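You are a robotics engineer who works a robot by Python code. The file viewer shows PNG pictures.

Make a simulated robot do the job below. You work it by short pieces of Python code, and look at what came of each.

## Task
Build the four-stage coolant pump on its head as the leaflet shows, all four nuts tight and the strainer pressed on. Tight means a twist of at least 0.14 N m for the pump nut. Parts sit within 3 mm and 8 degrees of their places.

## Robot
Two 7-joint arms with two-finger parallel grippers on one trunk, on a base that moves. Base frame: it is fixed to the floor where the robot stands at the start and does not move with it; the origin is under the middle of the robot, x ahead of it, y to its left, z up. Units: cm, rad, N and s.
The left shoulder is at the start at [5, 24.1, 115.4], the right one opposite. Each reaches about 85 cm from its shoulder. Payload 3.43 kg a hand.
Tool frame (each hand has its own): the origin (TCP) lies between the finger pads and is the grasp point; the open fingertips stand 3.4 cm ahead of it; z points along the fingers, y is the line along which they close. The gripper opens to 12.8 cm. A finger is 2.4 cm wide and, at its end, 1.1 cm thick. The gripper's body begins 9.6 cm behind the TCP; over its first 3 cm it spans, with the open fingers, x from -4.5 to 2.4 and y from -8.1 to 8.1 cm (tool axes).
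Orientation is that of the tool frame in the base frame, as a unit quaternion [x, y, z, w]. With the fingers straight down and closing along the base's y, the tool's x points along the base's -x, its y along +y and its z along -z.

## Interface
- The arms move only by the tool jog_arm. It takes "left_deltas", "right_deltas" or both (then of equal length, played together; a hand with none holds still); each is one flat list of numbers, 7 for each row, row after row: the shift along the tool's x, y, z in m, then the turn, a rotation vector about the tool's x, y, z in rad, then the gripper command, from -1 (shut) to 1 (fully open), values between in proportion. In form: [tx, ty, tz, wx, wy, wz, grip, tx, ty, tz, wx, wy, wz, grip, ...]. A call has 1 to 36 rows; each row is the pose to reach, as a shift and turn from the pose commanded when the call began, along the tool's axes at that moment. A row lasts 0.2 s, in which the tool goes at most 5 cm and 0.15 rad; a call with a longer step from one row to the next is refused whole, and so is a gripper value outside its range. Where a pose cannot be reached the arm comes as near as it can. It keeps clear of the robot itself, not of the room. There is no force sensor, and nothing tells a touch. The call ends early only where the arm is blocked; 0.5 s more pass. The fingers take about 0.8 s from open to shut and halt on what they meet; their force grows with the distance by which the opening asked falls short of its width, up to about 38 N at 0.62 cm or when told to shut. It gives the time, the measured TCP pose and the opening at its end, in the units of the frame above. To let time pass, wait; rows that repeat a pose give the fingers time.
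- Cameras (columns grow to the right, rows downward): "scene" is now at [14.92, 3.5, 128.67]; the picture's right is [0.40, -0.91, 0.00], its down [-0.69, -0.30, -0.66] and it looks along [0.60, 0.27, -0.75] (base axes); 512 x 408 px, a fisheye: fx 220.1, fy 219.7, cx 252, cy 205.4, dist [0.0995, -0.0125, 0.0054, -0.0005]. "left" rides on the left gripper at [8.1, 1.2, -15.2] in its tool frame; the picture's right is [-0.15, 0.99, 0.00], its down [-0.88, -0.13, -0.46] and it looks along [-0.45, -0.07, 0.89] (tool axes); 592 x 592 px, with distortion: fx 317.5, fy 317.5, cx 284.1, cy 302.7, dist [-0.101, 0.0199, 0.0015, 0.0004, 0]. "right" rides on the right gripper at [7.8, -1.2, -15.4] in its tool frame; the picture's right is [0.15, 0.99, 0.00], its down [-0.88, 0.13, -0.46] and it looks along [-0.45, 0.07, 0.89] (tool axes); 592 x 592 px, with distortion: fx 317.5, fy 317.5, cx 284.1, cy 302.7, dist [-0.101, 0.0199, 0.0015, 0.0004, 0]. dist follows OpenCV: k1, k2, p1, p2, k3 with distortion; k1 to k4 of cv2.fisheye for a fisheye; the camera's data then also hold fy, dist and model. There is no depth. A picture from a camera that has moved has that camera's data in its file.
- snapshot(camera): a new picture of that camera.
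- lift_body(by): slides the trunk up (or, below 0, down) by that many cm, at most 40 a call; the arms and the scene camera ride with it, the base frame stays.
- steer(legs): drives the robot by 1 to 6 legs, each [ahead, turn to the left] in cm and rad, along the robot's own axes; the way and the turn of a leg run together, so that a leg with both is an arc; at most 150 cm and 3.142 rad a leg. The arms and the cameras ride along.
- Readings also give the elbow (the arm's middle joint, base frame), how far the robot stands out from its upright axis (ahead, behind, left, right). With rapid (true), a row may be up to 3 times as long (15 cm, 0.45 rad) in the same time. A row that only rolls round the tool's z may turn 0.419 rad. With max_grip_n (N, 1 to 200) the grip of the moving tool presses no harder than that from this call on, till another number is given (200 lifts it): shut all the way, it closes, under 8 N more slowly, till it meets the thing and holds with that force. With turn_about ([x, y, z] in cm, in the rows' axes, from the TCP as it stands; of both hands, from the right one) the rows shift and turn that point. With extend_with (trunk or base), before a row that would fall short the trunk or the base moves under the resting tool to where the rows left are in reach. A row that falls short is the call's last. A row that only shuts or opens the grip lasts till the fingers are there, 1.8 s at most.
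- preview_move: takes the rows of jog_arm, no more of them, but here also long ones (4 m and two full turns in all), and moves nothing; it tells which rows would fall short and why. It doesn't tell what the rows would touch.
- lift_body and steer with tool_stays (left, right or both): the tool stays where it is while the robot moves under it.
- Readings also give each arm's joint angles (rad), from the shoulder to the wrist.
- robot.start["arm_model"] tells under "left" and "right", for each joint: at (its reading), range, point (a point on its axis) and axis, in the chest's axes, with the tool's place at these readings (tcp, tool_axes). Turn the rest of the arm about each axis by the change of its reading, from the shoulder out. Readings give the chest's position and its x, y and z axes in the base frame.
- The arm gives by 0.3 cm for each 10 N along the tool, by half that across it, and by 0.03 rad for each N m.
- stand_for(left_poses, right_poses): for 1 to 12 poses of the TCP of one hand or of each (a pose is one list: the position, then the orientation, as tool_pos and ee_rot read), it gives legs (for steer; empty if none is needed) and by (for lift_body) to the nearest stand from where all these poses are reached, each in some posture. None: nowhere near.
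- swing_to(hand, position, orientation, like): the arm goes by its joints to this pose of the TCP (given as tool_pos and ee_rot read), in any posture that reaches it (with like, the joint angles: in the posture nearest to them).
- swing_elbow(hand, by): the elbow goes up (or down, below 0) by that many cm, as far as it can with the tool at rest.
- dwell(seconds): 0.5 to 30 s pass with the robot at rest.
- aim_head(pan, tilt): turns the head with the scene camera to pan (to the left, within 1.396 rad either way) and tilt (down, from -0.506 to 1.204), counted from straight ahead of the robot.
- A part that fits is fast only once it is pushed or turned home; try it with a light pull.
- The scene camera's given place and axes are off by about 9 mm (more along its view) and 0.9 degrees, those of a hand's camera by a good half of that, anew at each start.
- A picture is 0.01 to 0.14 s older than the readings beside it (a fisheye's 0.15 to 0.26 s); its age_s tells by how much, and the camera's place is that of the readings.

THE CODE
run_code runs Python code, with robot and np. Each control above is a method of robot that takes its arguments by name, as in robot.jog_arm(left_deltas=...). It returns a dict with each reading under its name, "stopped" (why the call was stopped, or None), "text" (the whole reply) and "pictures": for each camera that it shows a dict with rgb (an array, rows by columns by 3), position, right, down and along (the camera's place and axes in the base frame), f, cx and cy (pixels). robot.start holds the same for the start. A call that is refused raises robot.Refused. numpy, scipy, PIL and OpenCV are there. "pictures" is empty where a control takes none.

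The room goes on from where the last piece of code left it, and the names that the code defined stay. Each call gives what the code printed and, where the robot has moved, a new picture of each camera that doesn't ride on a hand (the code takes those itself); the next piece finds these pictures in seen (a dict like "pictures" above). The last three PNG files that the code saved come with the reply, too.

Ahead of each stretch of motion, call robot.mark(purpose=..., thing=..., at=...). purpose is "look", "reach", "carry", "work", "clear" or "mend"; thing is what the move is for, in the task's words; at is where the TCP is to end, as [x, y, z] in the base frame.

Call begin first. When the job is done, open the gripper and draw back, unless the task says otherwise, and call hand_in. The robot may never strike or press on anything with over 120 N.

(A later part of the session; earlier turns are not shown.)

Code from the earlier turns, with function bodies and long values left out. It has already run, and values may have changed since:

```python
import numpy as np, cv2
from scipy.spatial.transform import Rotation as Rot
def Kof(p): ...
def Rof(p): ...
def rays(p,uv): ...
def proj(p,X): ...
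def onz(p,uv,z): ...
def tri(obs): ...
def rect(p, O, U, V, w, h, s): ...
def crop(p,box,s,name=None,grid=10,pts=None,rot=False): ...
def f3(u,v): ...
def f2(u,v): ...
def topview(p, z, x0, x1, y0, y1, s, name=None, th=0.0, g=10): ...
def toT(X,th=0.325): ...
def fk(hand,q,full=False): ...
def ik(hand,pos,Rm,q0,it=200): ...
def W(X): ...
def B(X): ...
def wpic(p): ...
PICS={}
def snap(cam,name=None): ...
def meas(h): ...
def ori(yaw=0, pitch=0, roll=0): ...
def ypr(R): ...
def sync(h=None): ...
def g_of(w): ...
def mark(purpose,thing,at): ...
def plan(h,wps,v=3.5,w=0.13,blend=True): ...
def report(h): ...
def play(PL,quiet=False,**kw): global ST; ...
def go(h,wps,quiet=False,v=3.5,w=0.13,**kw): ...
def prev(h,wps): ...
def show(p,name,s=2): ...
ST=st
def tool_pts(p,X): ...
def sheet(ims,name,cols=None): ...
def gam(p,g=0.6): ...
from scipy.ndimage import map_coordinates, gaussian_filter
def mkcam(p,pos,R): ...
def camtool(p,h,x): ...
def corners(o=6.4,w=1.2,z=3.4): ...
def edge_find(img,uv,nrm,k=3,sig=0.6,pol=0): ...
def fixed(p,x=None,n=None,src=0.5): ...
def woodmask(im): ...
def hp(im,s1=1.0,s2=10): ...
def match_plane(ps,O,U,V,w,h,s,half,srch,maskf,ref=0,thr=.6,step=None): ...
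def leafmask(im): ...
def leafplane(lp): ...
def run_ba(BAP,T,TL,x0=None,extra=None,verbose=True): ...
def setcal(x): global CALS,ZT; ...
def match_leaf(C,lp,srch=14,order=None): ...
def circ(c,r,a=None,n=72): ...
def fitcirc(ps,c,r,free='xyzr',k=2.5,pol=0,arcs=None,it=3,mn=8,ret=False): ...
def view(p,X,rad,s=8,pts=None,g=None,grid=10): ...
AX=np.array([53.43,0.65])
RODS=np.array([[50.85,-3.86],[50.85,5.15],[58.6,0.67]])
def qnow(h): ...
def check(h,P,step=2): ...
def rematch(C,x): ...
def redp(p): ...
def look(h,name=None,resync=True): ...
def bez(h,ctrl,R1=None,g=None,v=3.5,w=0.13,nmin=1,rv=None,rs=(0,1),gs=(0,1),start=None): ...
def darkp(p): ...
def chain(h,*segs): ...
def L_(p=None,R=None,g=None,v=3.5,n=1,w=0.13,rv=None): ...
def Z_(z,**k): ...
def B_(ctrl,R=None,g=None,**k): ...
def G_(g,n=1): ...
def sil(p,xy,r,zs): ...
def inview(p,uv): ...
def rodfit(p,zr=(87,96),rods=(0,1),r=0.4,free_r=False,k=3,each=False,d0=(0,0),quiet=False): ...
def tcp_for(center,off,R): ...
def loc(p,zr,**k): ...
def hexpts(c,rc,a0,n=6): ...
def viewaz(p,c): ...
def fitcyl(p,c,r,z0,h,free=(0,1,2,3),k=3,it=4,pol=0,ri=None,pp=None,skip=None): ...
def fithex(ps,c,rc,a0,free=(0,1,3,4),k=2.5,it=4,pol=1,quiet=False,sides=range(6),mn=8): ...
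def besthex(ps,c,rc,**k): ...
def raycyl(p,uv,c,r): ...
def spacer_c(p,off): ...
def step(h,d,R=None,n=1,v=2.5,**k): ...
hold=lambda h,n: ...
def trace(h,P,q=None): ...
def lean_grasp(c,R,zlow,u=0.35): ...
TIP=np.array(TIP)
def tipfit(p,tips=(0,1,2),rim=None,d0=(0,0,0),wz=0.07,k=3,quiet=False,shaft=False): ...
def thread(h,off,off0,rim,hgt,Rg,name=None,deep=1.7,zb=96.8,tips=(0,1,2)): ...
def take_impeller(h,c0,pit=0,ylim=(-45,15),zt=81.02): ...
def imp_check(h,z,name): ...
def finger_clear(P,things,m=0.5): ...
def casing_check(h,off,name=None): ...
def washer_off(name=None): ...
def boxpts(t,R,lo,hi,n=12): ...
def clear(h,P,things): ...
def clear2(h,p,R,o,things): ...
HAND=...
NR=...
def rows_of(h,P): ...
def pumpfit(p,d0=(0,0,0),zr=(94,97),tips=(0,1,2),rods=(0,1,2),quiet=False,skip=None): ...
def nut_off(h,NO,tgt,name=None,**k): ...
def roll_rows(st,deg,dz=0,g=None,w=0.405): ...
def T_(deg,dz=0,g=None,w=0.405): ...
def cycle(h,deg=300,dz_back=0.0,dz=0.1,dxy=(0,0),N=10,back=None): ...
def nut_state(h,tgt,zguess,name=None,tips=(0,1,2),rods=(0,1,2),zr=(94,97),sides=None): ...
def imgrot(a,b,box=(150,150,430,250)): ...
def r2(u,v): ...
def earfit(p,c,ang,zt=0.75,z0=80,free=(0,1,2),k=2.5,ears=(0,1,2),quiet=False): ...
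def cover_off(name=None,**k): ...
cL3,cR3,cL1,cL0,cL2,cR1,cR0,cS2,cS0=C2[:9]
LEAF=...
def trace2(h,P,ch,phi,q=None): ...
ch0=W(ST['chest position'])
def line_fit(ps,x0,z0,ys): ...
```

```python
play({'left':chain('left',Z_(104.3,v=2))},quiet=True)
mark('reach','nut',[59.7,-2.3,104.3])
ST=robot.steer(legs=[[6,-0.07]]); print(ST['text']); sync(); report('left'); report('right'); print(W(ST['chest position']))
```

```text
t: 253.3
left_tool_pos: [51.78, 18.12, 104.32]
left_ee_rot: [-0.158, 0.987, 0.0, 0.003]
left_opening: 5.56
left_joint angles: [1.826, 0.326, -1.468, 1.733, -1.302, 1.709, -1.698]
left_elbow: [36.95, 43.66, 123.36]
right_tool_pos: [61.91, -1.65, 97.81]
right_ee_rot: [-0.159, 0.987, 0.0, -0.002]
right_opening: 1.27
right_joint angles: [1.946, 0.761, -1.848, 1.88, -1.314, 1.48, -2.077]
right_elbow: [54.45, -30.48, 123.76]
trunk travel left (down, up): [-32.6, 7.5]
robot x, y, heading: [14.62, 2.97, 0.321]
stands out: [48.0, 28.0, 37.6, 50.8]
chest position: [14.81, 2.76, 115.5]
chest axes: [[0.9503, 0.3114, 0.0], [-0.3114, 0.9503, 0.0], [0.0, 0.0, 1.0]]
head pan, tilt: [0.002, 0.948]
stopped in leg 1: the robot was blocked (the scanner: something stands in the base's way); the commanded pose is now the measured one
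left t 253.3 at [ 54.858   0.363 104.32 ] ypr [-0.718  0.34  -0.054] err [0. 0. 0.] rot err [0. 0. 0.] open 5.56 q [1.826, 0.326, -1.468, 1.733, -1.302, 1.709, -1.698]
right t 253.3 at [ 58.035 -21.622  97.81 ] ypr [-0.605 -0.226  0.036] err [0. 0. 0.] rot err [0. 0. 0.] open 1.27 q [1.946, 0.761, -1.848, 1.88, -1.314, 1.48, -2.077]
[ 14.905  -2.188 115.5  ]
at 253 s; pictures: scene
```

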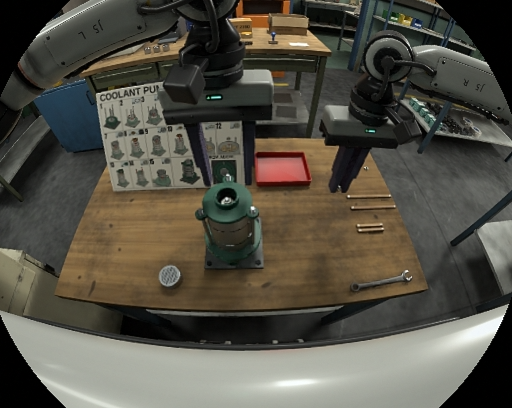

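```python
import inspect
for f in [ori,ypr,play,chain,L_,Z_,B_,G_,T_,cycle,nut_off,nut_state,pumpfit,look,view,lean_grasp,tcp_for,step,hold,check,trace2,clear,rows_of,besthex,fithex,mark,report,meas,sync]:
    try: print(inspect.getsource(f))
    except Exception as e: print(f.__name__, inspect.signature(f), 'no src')
report('left');report('right')
print(TIP, RODS if 'RODS' in globals() else None)
```

```text
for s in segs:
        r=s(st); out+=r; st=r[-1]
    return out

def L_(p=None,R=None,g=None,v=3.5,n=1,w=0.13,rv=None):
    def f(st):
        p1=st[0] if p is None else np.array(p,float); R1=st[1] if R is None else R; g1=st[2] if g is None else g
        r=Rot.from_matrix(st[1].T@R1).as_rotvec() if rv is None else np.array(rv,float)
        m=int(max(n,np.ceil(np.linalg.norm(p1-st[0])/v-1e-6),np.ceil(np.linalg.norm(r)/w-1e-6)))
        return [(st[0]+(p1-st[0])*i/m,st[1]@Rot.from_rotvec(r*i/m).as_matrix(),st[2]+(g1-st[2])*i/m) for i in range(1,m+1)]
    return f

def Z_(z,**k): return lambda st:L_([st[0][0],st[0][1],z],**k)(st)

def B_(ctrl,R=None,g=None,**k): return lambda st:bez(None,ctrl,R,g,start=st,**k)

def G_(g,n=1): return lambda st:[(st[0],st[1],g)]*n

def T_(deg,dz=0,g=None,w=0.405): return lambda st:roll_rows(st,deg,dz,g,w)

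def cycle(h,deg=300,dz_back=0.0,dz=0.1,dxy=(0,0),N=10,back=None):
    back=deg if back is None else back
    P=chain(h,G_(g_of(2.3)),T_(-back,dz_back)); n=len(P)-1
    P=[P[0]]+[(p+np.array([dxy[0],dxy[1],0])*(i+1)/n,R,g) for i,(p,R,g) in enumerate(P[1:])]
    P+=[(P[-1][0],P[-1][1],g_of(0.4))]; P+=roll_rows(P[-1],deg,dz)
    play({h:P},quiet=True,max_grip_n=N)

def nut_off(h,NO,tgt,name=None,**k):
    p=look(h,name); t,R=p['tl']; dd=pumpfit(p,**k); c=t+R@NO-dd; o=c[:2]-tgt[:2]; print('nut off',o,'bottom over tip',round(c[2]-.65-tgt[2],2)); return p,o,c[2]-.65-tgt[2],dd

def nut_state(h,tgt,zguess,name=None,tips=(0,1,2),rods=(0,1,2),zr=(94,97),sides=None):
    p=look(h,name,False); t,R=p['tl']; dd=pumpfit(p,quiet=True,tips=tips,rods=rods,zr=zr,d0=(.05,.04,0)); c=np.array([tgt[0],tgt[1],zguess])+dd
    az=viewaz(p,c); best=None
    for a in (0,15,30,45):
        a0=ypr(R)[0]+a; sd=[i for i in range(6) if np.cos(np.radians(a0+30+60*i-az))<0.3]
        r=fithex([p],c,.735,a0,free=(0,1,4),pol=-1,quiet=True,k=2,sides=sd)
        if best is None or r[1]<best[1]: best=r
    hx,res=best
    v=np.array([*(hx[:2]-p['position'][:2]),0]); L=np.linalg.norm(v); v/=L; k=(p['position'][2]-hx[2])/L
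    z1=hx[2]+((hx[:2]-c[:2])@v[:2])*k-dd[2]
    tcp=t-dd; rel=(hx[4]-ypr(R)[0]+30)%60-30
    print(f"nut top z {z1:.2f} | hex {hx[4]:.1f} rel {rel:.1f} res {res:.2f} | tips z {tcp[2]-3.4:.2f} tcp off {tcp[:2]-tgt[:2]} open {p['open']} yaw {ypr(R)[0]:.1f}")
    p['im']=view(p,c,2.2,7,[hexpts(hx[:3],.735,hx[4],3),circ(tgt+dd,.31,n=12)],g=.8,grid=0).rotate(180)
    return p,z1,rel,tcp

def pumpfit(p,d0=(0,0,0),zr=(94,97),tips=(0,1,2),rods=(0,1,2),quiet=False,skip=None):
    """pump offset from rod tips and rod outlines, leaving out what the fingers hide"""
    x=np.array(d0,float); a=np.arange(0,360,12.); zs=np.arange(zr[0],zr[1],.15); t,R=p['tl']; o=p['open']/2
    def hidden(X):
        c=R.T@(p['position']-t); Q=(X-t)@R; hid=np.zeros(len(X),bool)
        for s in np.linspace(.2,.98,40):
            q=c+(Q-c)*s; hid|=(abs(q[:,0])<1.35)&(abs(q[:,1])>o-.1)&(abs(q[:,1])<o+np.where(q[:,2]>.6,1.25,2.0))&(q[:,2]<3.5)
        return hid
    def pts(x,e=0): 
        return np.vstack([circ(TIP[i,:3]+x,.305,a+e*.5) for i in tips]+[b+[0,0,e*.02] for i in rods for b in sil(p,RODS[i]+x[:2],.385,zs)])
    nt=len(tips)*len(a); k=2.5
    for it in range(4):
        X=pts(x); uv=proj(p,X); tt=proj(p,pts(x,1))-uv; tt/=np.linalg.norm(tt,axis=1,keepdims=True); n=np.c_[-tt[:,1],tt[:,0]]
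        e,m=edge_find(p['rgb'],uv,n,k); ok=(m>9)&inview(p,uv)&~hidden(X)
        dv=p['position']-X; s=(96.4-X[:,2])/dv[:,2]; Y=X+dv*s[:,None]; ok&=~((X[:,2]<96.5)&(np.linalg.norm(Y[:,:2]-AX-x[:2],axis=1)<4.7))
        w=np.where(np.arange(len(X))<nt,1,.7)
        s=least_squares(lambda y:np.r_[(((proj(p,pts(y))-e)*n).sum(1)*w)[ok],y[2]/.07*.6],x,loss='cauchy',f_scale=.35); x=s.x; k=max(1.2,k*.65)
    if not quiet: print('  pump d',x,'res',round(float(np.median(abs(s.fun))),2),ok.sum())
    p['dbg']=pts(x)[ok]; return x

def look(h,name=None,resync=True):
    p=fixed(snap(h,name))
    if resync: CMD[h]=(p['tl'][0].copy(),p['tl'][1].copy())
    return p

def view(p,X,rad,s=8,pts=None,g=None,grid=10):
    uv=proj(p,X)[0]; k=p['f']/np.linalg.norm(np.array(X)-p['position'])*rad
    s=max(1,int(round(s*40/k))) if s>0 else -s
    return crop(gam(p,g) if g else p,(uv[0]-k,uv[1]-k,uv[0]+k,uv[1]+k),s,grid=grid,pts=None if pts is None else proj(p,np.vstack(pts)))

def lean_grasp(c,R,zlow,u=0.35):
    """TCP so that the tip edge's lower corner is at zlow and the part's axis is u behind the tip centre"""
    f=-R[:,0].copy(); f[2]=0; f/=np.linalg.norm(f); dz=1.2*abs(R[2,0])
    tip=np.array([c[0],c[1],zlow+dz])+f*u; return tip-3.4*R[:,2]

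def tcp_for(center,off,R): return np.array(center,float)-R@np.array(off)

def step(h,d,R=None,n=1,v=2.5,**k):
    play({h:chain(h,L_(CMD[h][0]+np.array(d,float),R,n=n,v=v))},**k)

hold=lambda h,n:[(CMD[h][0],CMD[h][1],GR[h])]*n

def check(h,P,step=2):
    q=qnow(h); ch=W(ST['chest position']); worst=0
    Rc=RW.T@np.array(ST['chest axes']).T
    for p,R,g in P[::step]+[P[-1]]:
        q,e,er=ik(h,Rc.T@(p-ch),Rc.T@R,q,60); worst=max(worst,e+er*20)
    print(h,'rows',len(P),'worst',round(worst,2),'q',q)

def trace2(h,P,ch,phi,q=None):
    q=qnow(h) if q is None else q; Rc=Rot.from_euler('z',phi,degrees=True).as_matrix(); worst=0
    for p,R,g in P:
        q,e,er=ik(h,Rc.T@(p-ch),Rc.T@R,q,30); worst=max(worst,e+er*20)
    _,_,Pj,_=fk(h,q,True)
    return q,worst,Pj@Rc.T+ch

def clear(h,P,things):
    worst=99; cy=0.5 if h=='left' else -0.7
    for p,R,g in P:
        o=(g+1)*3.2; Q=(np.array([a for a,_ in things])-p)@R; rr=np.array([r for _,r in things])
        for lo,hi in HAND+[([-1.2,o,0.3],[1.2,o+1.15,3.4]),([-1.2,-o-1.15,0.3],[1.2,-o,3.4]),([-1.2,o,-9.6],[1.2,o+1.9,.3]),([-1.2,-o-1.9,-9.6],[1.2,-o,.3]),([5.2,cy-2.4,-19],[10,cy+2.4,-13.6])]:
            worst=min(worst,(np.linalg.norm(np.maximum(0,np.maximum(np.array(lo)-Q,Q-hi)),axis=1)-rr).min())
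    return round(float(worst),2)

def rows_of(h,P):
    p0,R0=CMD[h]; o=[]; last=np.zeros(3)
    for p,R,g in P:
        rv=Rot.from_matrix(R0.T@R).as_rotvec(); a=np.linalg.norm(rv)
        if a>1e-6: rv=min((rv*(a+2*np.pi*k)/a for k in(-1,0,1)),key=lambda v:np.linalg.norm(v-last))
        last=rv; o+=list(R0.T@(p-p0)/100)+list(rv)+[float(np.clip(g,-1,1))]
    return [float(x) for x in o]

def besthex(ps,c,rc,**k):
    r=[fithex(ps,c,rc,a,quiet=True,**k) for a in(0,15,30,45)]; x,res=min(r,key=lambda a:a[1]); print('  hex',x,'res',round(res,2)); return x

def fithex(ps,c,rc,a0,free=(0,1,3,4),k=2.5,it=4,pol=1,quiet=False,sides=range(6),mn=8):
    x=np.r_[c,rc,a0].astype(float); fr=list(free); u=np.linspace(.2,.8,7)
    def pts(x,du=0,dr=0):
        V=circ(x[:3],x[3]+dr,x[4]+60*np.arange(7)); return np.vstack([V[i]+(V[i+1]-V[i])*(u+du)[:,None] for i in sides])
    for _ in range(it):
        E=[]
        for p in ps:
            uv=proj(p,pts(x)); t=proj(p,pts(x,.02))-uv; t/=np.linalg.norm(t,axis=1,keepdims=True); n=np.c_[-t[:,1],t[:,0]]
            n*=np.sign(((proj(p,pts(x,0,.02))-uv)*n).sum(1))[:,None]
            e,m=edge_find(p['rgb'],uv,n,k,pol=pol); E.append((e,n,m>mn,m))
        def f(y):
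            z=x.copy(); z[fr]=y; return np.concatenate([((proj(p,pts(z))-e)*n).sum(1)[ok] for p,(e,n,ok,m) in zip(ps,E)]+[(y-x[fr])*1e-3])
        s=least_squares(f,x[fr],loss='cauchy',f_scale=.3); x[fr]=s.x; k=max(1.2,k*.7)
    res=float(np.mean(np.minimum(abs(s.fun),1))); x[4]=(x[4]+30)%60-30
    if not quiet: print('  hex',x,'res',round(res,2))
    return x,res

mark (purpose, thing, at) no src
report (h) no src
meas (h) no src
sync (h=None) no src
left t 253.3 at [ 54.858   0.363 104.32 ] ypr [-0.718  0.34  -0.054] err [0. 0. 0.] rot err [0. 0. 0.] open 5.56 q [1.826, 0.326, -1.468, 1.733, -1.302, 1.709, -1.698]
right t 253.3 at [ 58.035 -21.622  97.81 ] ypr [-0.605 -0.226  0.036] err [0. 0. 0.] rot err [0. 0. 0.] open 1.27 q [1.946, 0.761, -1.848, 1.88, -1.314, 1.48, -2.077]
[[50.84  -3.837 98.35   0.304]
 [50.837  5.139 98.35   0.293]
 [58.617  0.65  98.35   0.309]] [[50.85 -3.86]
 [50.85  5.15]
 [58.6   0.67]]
at 253 s; pictures: none, as the robot has not moved
```

```python
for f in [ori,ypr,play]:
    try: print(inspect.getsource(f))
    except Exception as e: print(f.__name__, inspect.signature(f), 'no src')
print(HAND)
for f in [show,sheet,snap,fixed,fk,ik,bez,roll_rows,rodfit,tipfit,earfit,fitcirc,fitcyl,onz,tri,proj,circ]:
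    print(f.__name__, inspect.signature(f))
print(list(PICS.keys()))
ps=fixed(snap('scene')); pl=look('left',None,False); pr=look('right',None,False)
from PIL import Image
Image.fromarray(ps['rgb']).resize((1024,816),Image.LANCZOS).save('/tmp/a.png')
Image.fromarray(pl['rgb']).resize((888,888),Image.LANCZOS).save('/tmp/b.png')
Image.fromarray(pr['rgb']).resize((888,888),Image.LANCZOS).save('/tmp/c.png')
```

```text
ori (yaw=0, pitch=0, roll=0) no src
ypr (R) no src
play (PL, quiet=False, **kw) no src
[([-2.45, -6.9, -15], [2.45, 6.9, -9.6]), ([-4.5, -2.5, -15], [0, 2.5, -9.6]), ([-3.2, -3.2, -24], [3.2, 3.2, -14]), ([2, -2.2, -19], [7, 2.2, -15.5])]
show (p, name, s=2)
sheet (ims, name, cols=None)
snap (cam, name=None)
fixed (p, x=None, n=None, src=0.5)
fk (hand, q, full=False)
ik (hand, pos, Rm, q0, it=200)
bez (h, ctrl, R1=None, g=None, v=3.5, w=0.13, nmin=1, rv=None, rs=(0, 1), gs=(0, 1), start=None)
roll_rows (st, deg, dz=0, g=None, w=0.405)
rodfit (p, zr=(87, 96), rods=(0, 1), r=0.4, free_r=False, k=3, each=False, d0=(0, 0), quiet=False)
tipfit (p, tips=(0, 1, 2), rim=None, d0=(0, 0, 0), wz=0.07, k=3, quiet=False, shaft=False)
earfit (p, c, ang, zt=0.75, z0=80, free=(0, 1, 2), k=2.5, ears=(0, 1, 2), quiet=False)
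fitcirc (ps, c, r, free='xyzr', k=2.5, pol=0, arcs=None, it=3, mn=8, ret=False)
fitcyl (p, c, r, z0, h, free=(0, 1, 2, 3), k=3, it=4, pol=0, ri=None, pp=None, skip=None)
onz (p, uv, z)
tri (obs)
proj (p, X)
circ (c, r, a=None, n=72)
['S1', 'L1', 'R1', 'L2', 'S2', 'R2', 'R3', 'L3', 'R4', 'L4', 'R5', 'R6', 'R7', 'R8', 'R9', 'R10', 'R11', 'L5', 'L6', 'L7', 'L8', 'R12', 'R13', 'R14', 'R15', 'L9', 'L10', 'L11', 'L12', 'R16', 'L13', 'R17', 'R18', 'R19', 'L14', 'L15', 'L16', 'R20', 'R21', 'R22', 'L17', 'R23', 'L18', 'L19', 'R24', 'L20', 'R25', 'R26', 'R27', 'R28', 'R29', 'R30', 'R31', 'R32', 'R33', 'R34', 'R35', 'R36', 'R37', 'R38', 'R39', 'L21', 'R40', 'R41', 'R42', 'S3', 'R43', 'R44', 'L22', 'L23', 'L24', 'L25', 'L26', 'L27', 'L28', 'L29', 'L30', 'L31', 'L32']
at 253 s; pictures: a.png, b.png, c.png
```

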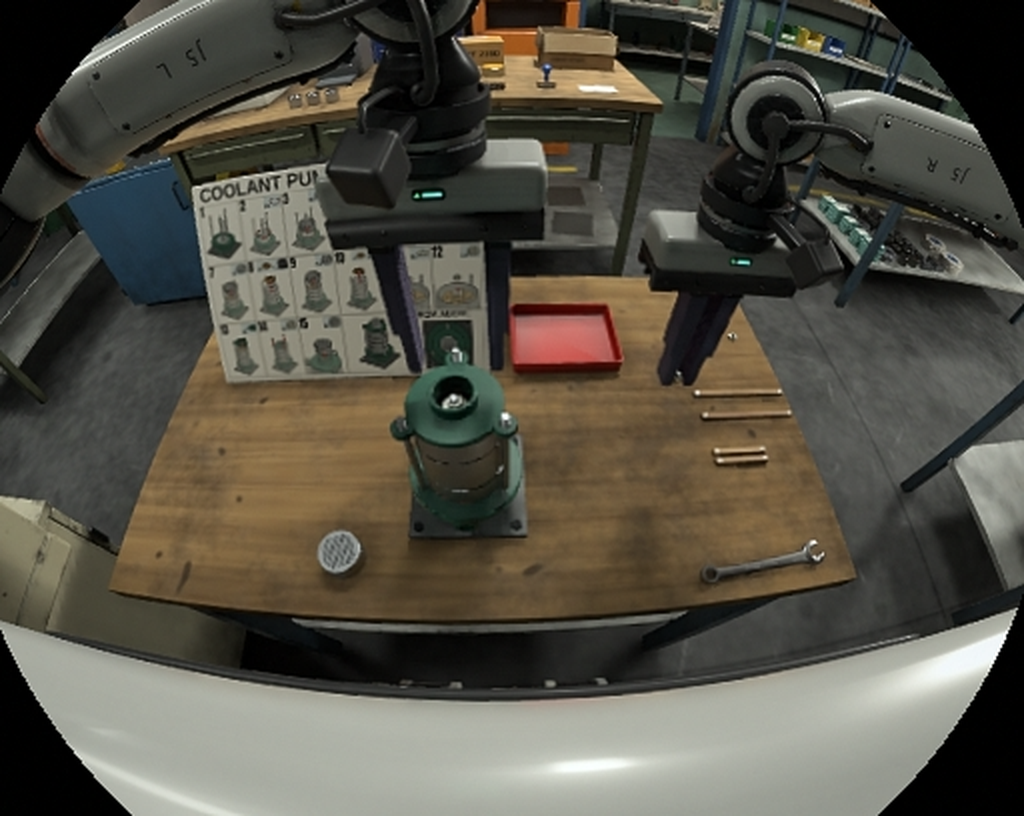

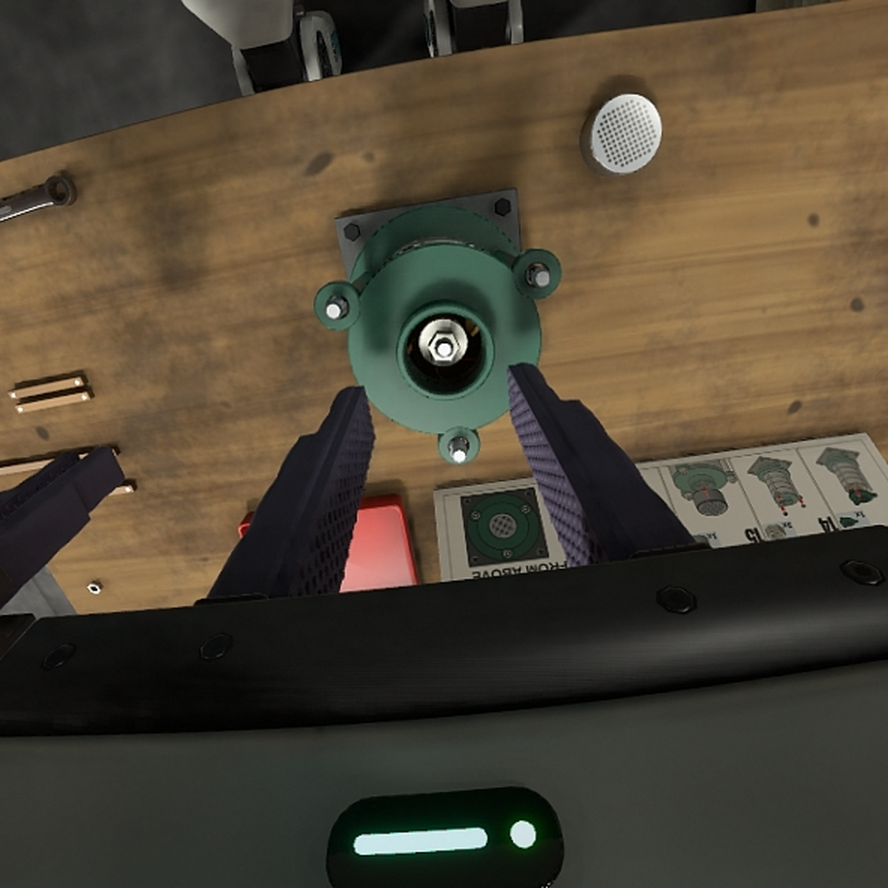

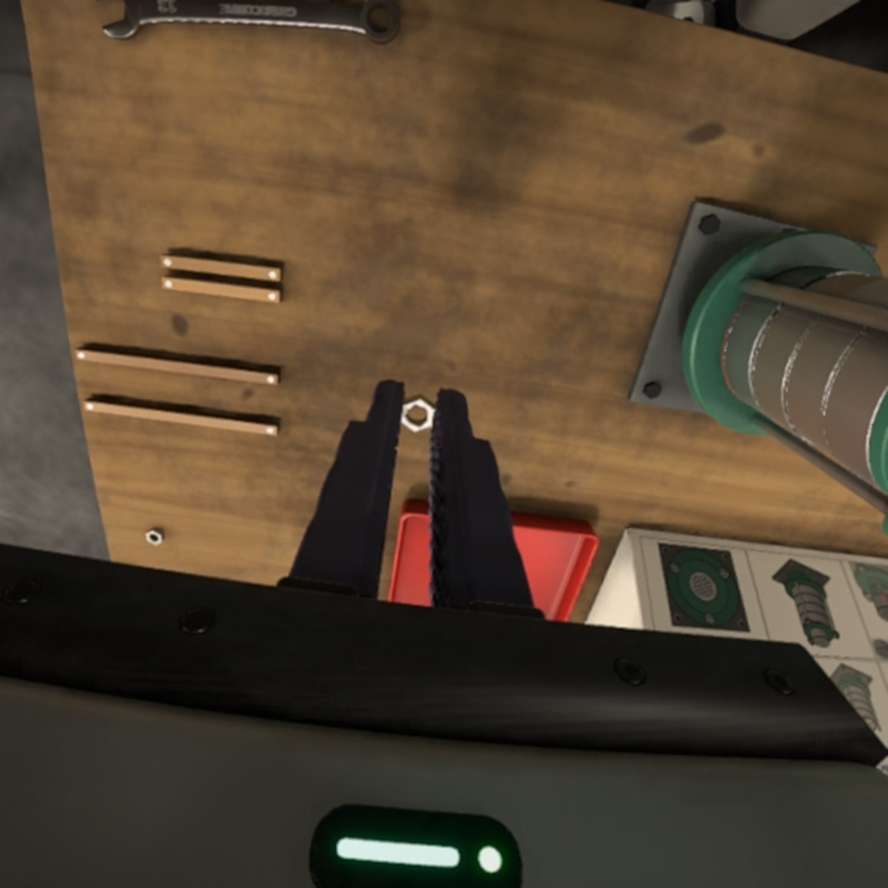

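```python
ch=W(ST['chest position']); phi=np.degrees(0.3167-0.33); print(ch,phi)
Rc=Rot.from_euler('z',phi,degrees=True).as_matrix(); SH=ch+Rc@[5,24.12,0]
def lowest(p,R,g):
    o=(g+1)*3.2; z=99
    for lo,hi in HAND:
        C=np.array([[x,y,zz] for x in(lo[0],hi[0]) for y in(lo[1],hi[1]) for zz in(lo[2],hi[2])]); z=min(z,(p+C@R.T)[:,2].min())
    return z-80
for pit in (50,55,60,65,68):
  for yaw in (-22,-26,-30,-34):
    R=ori(yaw+180,-pit); g=lean_grasp([88.44,43.13],ori(yaw,pit),80.12,.8); wr=g-23.6*R[:,2]
    print(pit,yaw,'clear',clear('left',[(g,R,g_of(2.3))],LEAF),'low',round(lowest(g,R,0),1),'wrist',wr.round(1),[round(float(np.linalg.norm(wr-SH+[0,0,d])),1) for d in (0,5,10,15,20)])
print(len(LEAF),LEAF[:3], np.array([a for a,_ in LEAF]).min(0),np.array([a for a,_ in LEAF]).max(0))
```

```text
[ 14.905  -2.188 115.5  ] -0.7620338675239968
50 -22 clear 0.0 low 5.9 wrist [70.  50.6 98.4] [60.0, 58.7, 57.9, 57.5, 57.5]
50 -26 clear 0.52 low 5.9 wrist [70.6 51.8 98.4] [61.0, 59.8, 59.0, 58.6, 58.7]
50 -30 clear 1.07 low 5.9 wrist [71.2 53.1 98.4] [62.2, 61.0, 60.2, 59.8, 59.9]
50 -34 clear 1.72 low 5.9 wrist [72.  54.2 98.4] [63.4, 62.2, 61.4, 61.1, 61.1]
55 -22 clear 0.1 low 4.9 wrist [68.7 51.1 96.6] [59.7, 58.3, 57.3, 56.7, 56.6]
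55 -26 clear 0.71 low 4.9 wrist [69.3 52.5 96.6] [60.8, 59.5, 58.5, 58.0, 57.8]
55 -30 clear 1.43 low 4.9 wrist [70.  53.8 96.6] [62.1, 60.7, 59.8, 59.2, 59.1]
55 -34 clear 2.18 low 4.9 wrist [70.8 55.1 96.6] [63.4, 62.0, 61.1, 60.6, 60.5]
60 -22 clear 0.26 low 3.8 wrist [67.5 51.6 94.7] [59.6, 58.0, 56.9, 56.1, 55.9]
60 -26 clear 1.03 low 3.8 wrist [68.1 53.  94.7] [60.8, 59.3, 58.2, 57.5, 57.2]
60 -30 clear 1.83 low 3.8 wrist [68.9 54.4 94.7] [62.1, 60.7, 59.5, 58.8, 58.6]
60 -34 clear 2.63 low 3.8 wrist [69.7 55.8 94.7] [63.5, 62.0, 61.0, 60.3, 60.0]
65 -22 clear 0.54 low 2.6 wrist [66.5 52.  92.6] [59.8, 58.0, 56.7, 55.8, 55.3]
65 -26 clear 1.34 low 2.6 wrist [67.2 53.5 92.6] [61.1, 59.4, 58.1, 57.2, 56.7]
65 -30 clear 2.18 low 2.6 wrist [67.9 55.  92.6] [62.4, 60.8, 59.5, 58.6, 58.1]
65 -34 clear 3.02 low 2.6 wrist [68.8 56.4 92.6] [63.8, 62.2, 61.0, 60.1, 59.7]
68 -22 clear 0.67 low 1.9 wrist [66.  52.2 91.3] [60.0, 58.1, 56.7, 55.7, 55.1]
68 -26 clear 1.52 low 1.9 wrist [66.7 53.8 91.3] [61.3, 59.5, 58.1, 57.1, 56.5]
68 -30 clear 2.38 low 1.9 wrist [67.5 55.2 91.3] [62.7, 60.9, 59.5, 58.6, 58.0]
68 -34 clear 3.24 low 1.9 wrist [68.3 56.7 91.3] [64.1, 62.4, 61.1, 60.1, 59.5]
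1008 [([np.float64(71.4), np.float64(-2.4), np.float64(80.0)], 0), ([np.float64(71.80000000000001), np.float64(-2.4), np.float64(80.0)], 0), ([np.float64(71.4), np.float64(1.6), np.float64(80.0)], 0)] [71.4 -2.4 80. ] [ 86.369  39.95  106.25 ]
at 253 s; pictures: none, as the robot has not moved
```

```python
COV=[(list(p),0) for r,z in((2.2,98.5),(3.4,97.1),(4.6,97.1)) for p in circ([AX[0],AX[1],z],r,n=24)]+[([*RODS[i],98.0],.38) for i in range(3)]
R4=ori(150,-60); G4=lean_grasp([88.44,43.13],ori(-30,60),80.08,.8); PRE4=G4-6*R4[:,2]+[0,.5,0]; print(G4,PRE4)
WAIT=PRE4+[0,0,10]
PLf=chain('left',B_([[55,10,105],[56,22,104.5],[59,33,103]],ori(100,-12),g_of(4)),B_([[63,44,101],[70,52,97.5],WAIT],R4,g_of(2.3)))
print(len(PLf),'leaf',clear('left',PLf,LEAF),'cover',clear('left',PLf,COV))
q,w,Pj=trace2('left',PLf,ch,phi); print(q,w,Pj.round(1))
dn=[(WAIT-[0,0,z],R4,g_of(2.3)) for z in range(11)]+[(PRE4+(G4-PRE4)*u,R4,g_of(2.3)) for u in np.linspace(0,1,7)]
print('down leaf',clear('left',dn,LEAF))
q2,w,Pj=trace2('left',dn[10:],ch-[0,0,10],phi,q); print(q2,w)
Rr=ori(38); T0=TIP[0,:3]
hov=tcp_for(T0+[0,0,1.5+.65],NR,Rr)
PRt=chain('right',B_([[58,-21,104],[54,-12,105.5],[hov[0],hov[1]-1,105],hov],Rr,v=2.2))
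print(len(PRt),clear('right',PRt,COV)); q,w,Pj=trace2('right',PRt+roll_rows(PRt[-1],300,2),ch,phi); print(q,w)
print(trace2('right',PRt,ch,phi)[:2])
print(robot.preview_move(left_deltas=rows_of('left',PLf))['text'])
print(robot.preview_move(right_deltas=rows_of('right',PRt+roll_rows(PRt[-1],300,2)))['text'])
```

```text
[86.583 44.202 82.819] [82.083 47.3   85.819]
25 leaf 4.3 cover 2.58
[ 1.346  1.098 -1.482  0.843 -0.589  0.81  -1.255] 0.0031299828004756813 [[ 20.1  15.4 115.5]
 [ 20.2  21.9 115.5]
 [ 24.5  30.1 114.6]
 [ 36.1  48.3 112.1]
 [ 44.8  52.6 110.7]
 [ 64.4  57.5 107.6]
 [ 68.5  55.1 104.9]]
down leaf 1.83
[ 1.311  0.879 -1.461  0.588 -0.561  0.823 -1.326] 0.0019707828817210424
12 1.77
[ 2.727 -0.144 -2.464  1.86  -0.197  0.878  2.221] 0.002979799077222345
(array([ 2.002,  0.29 , -1.646,  1.837, -1.159,  1.514, -2.298]), np.float64(0.00024825503417077956))
every row is in reach
right hand would fall short: row 11, 12, 13, 14, 15, 16, 17, 18, 19, 20, 21, 22, 23, 24, 25 (row 11: the arm would meet the other arm; short by 1.1 cm and 0.035 rad; no clear posture reaches the last pose from here; it does with the base 10.0 cm ahead and 0.0 to the left; it does with the tool turned by [0.122, -0.227, 0.0] rad about the base axes; with extend_with the robot looks for a place from which the rows are in reach)
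at 253 s; pictures: scene
```

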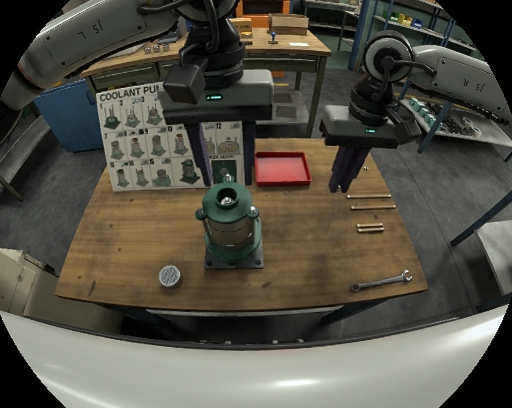

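```python
PR2=hold('right',6)+PRt; PR2+= [PR2[-1]]*(len(PLf)-len(PR2))
pv=robot.preview_move(left_deltas=rows_of('left',PLf),right_deltas=rows_of('right',PR2))['text']; print(pv)
if 'fall short' not in pv:
    mark('carry','nut to the right tie rod',hov)
    play({'left':PLf,'right':PR2})
    pr=look('right','R45'); pl=look('left','L33')
    Image.fromarray(pl['rgb']).resize((888,888),Image.LANCZOS).save('/tmp/b.png')
    Image.fromarray(pr['rgb']).resize((888,888),Image.LANCZOS).save('/tmp/c.png')
```

```text
every row is in reach
left t 258.9 at [81.883 47.077 95.93 ] ypr [149.972 -59.617  -0.024] err [-0.2   -0.224  0.111] rot err [ 0.202  0.325 -0.006] open 2.47 q [1.36, 1.11, -1.497, 0.867, -0.597, 0.799, -1.237]
right t 258.9 at [ 50.782  -3.758 103.58 ] ypr [37.911 -0.101  0.054] err [-0.03   0.098  0.043] rot err [-0.019  0.113 -0.089] open 1.27 q [2.004, 0.286, -1.642, 1.833, -1.154, 1.518, -2.299]
at 259 s; pictures: scene, b.png, c.png
```

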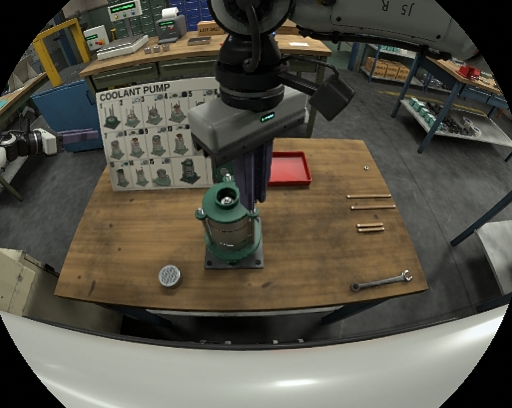

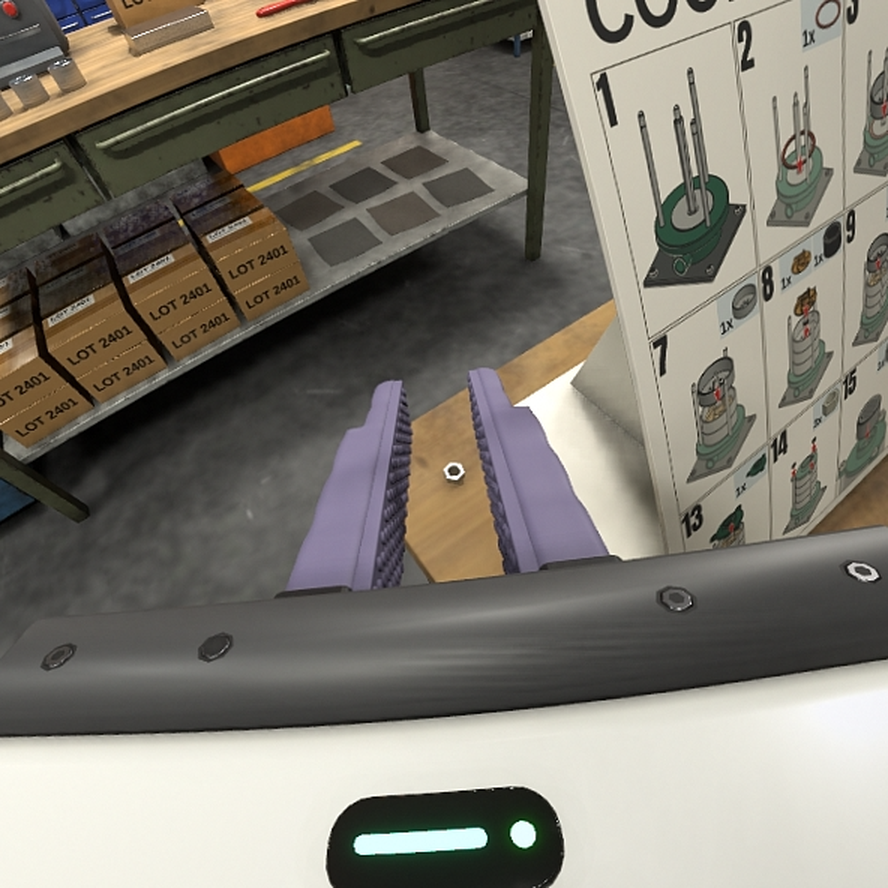

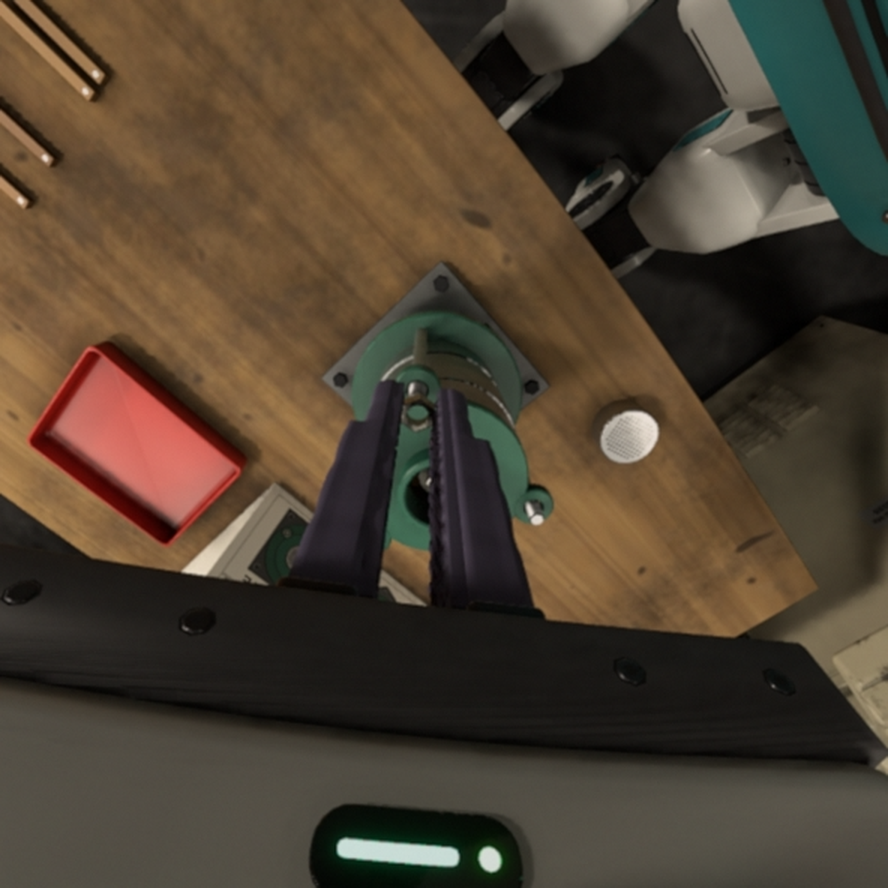

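```python
t,R=pr['tl']
dd=pumpfit(pr,tips=(0,1),rods=(0,1),zr=(97.3,98.1),d0=(.05,.04,0))
c=t+R@NR
ims=[view(pr,T0+[0,0,.7],2.6,10,[circ(T0+dd,.305,n=16),hexpts(c,.735,ypr(R)[0],3),circ([*(RODS[0]+dd[:2]),97.1],1.25,n=30)],g=.7,grid=0),
     view(pr,T0+[0,0,.7],2.6,10,None,g=.7,grid=0),
     view(pr,TIP[1,:3],2.6,10,[circ(TIP[1,:3]+dd,.305,n=16),circ([*(RODS[1]+dd[:2]),97.1],1.25,n=30)],g=.7,grid=0)]
sheet(ims,'/tmp/a.png' if False else 'a')
print('nut centre',c-dd,'off',(c-dd-T0))
x=besthex([pl],[88.44,43.13,80.65],.74,pol=-1)
```

```text
pump d [ 0.147  0.147 -0.078] res 0.19 69
Traceback (most recent call last):
  File "code116", line 7, in <module>
    sheet(ims,'/tmp/a.png' if False else 'a')
    ~~~~~^^^^^^^^^^^^^^^^^^^^^^^^^^^^^^^^^^^^
  File "code13", line 6, in sheet
    o.save(name)
    ~~~~~~^^^^^^
ValueError: unknown file extension:
at 259 s; pictures: none, as the robot has not moved
```

```python
sheet(ims,'/tmp/a.png')
print('nut centre',c-dd,'off',(c-dd-T0))
x4=besthex([pl],[88.44,43.13,80.65],.74,pol=-1)
view(pl,x4[:3],3,10,[hexpts(x4[:3],x4[3],x4[4],3)],grid=0).save('/tmp/b.png')
```

```text
nut centre [ 50.693  -3.892 100.661] off [-0.147 -0.055  2.311]
  hex [ 88.539  43.171  80.65    0.764 -18.132] res 0.11
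at 259 s; pictures: b.png
```

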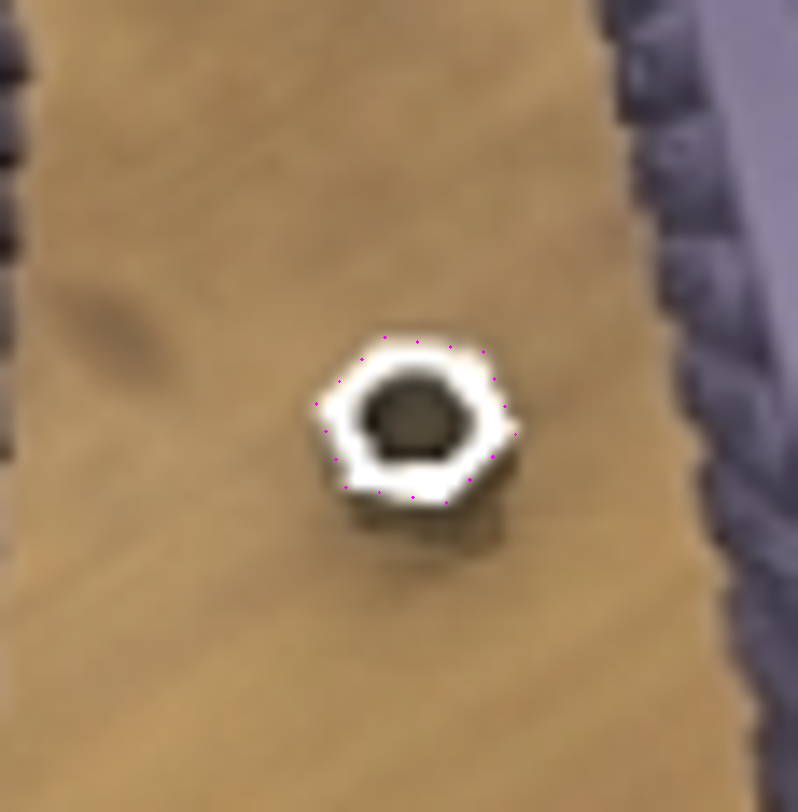

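View /tmp/a.png

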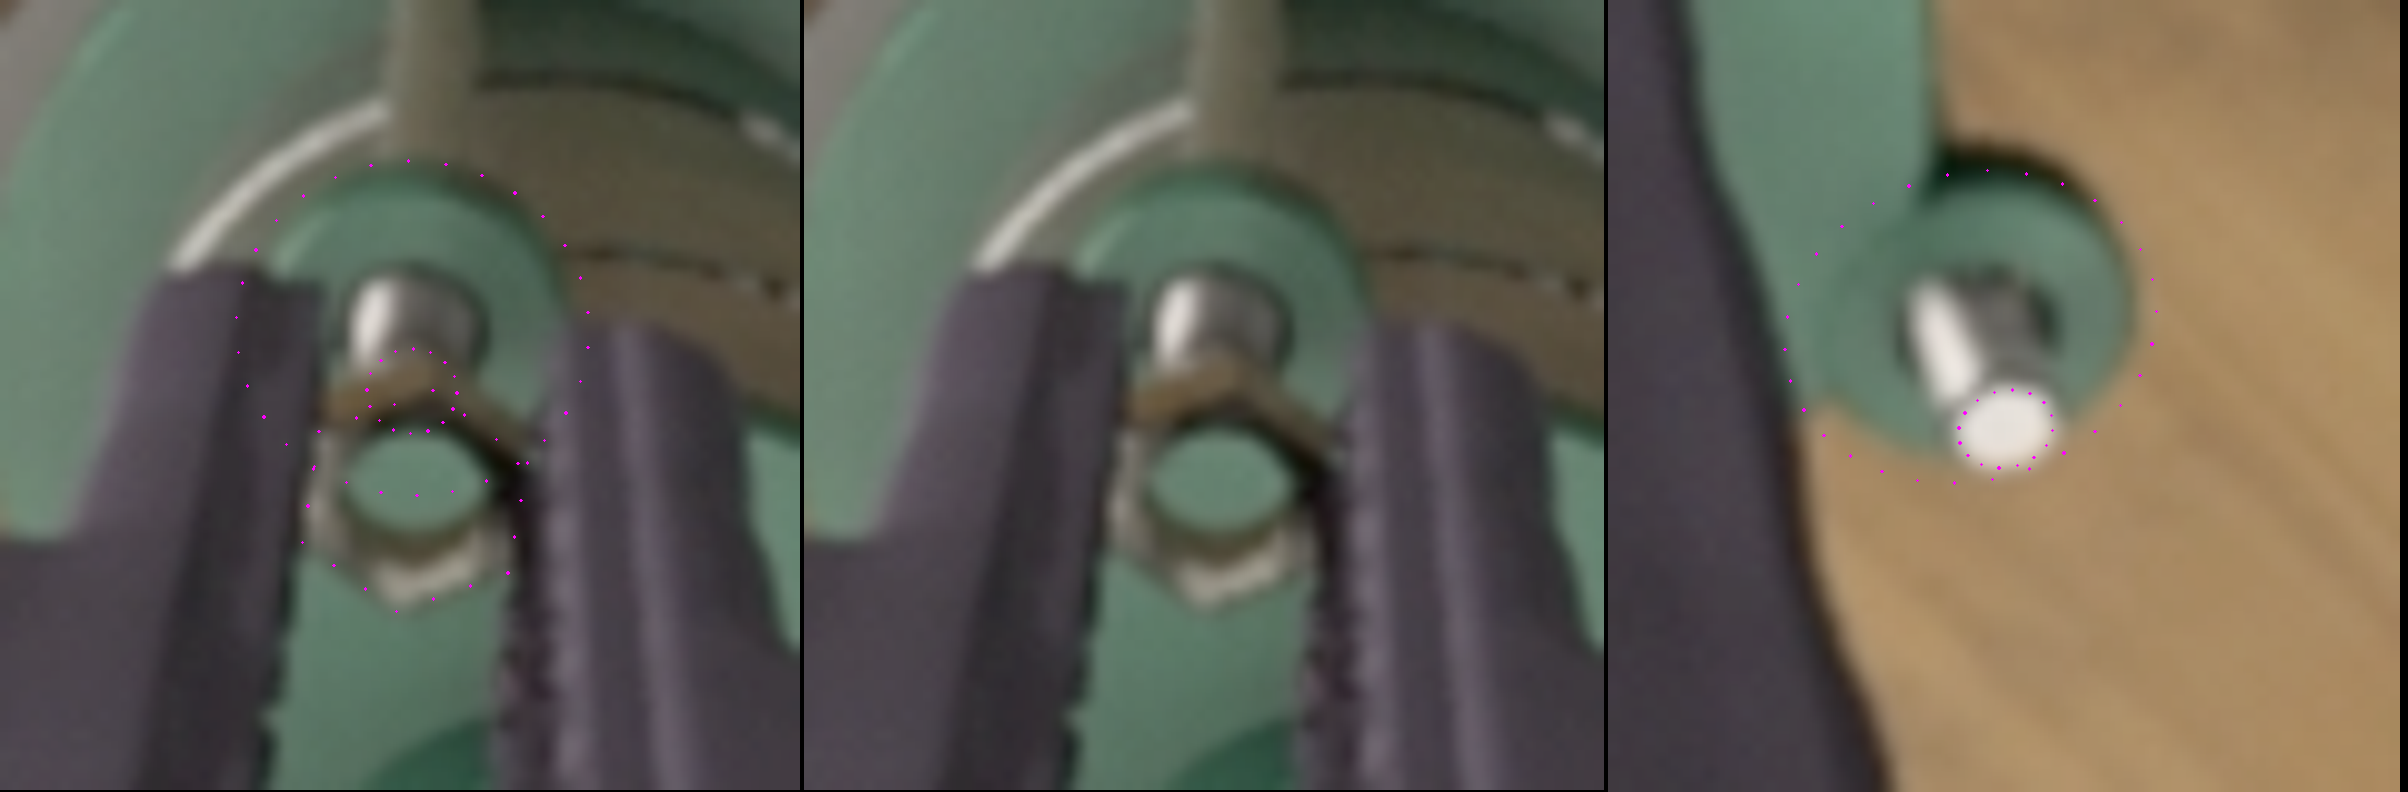

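```python
for nm in ('L30','L31','L32'):
    p=fixed(PICS[nm]) if 'tl' not in PICS[nm] else PICS[nm]
    print(nm,p['tl'][0],p['open'])
p=fixed(PICS['L32']) if 'tl' not in PICS['L32'] else PICS['L32']
d0=pumpfit(p,rods=(),zr=(97.3,98.1)) if False else tipfit(p)
print(d0)
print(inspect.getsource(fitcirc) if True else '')
```

```text
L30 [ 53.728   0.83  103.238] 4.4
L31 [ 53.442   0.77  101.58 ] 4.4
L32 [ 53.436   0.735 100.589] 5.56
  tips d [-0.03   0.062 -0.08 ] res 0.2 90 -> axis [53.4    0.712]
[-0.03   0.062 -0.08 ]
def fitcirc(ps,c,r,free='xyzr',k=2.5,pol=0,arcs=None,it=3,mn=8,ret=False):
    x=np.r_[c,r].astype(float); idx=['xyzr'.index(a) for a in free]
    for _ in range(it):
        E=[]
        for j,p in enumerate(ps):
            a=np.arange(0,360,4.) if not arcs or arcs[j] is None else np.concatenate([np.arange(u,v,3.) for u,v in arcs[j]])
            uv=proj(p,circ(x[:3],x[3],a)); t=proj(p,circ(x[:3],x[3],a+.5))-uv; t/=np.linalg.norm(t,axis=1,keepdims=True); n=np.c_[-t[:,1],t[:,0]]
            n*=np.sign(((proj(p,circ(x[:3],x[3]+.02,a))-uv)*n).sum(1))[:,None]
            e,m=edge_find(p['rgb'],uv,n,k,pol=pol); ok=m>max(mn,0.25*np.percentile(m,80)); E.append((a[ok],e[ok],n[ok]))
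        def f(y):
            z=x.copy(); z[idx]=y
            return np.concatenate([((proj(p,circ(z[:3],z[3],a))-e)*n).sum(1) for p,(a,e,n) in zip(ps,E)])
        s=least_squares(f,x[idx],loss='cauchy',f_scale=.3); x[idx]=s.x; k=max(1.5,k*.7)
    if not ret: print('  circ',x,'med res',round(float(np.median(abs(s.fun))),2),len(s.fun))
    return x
at 259 s; pictures: none, as the robot has not moved
```

```python
p=fixed(PICS['L32']) if 'tl' not in PICS['L32'] else PICS['L32']
def ringpts(RG,x,e=0): return np.vstack([circ(np.array(c)+x,r,a+e*.5) for c,r,a in RG])
def hidden_by(p,X,extra=()):
    t,R=p['tl']; o=p['open']/2; c=R.T@(p['position']-t); Q=(X-t)@R; hid=np.zeros(len(X),bool)
    for s in np.linspace(.2,.99,60):
        q=c+(Q-c)*s; hid|=(abs(q[:,0])<1.35)&(abs(q[:,1])>o-.1)&(abs(q[:,1])<o+np.where(q[:,2]>.6,1.3,2.0))&(q[:,2]<3.5)
        hid|=(q[:,2]<-9.4)&(q[:,0]<2.6)
    dv=p['position']-X
    for cc,r,z0,z1 in extra:
        for z in np.linspace(z0,z1,6):
            s=(z-X[:,2])/dv[:,2]; Y=X+dv*s[:,None]; hid|=(s>.002)&(np.linalg.norm(Y[:,:2]-np.array(cc)[:2],axis=1)<r)
    return hid
EARS=[]
for i in range(3):
    az=np.degrees(np.arctan2(*(RODS[i]-AX)[::-1]))
    x=fitcirc([p],[*(RODS[i]+d0[:2]),97.1+d0[2]],1.1,'xyr',arcs=[[(az-100,az+100)]]); EARS.append(x-np.r_[d0,0])
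nk=fitcirc([p],[*(AX+d0[:2]),98.5+d0[2]],2.15,'xyr'); ni=fitcirc([p],[*(AX+d0[:2]),98.5+d0[2]],1.75,'xyr')
pt=fitcirc([p],[*(AX+d0[:2]),97.1+d0[2]],4.6,'xyr')
print(np.array(EARS))
view(p,[*AX,97.5],7,6,[circ(e[:3]+d0,e[3],n=30) for e in EARS]+[circ(a[:3],a[3],n=48) for a in(nk,ni,pt)]+[circ(TIP[i,:3]+d0,.305,n=12) for i in range(3)],g=.8,grid=0).resize((1200,1200),Image.LANCZOS).save('/tmp/a.png')
view(p,[*AX,97.5],7,-6,[circ(e[:3]+d0,e[3],n=30) for e in EARS]+[circ(a[:3],a[3],n=48) for a in(nk,ni,pt)]+[circ(TIP[i,:3]+d0,.305,n=12) for i in range(3)],g=.8,grid=0).save('/tmp/a.png')
```

```text
circ [50.834 -3.641 97.02   1.192] med res 0.27 67
  circ [50.767  5.134 97.02   1.176] med res 0.22 67
  circ [58.721  0.752 97.02   1.021] med res 0.2 58
  circ [53.418  0.726 98.42   2.103] med res 0.13 84
  circ [53.471  0.695 98.42   1.879] med res 0.31 90
  circ [53.442  0.749 97.02   4.499] med res 0.27 65
[[50.864 -3.703 97.1    1.192]
 [50.797  5.072 97.1    1.176]
 [58.751  0.69  97.1    1.021]]
at 259 s; pictures: a.png
```

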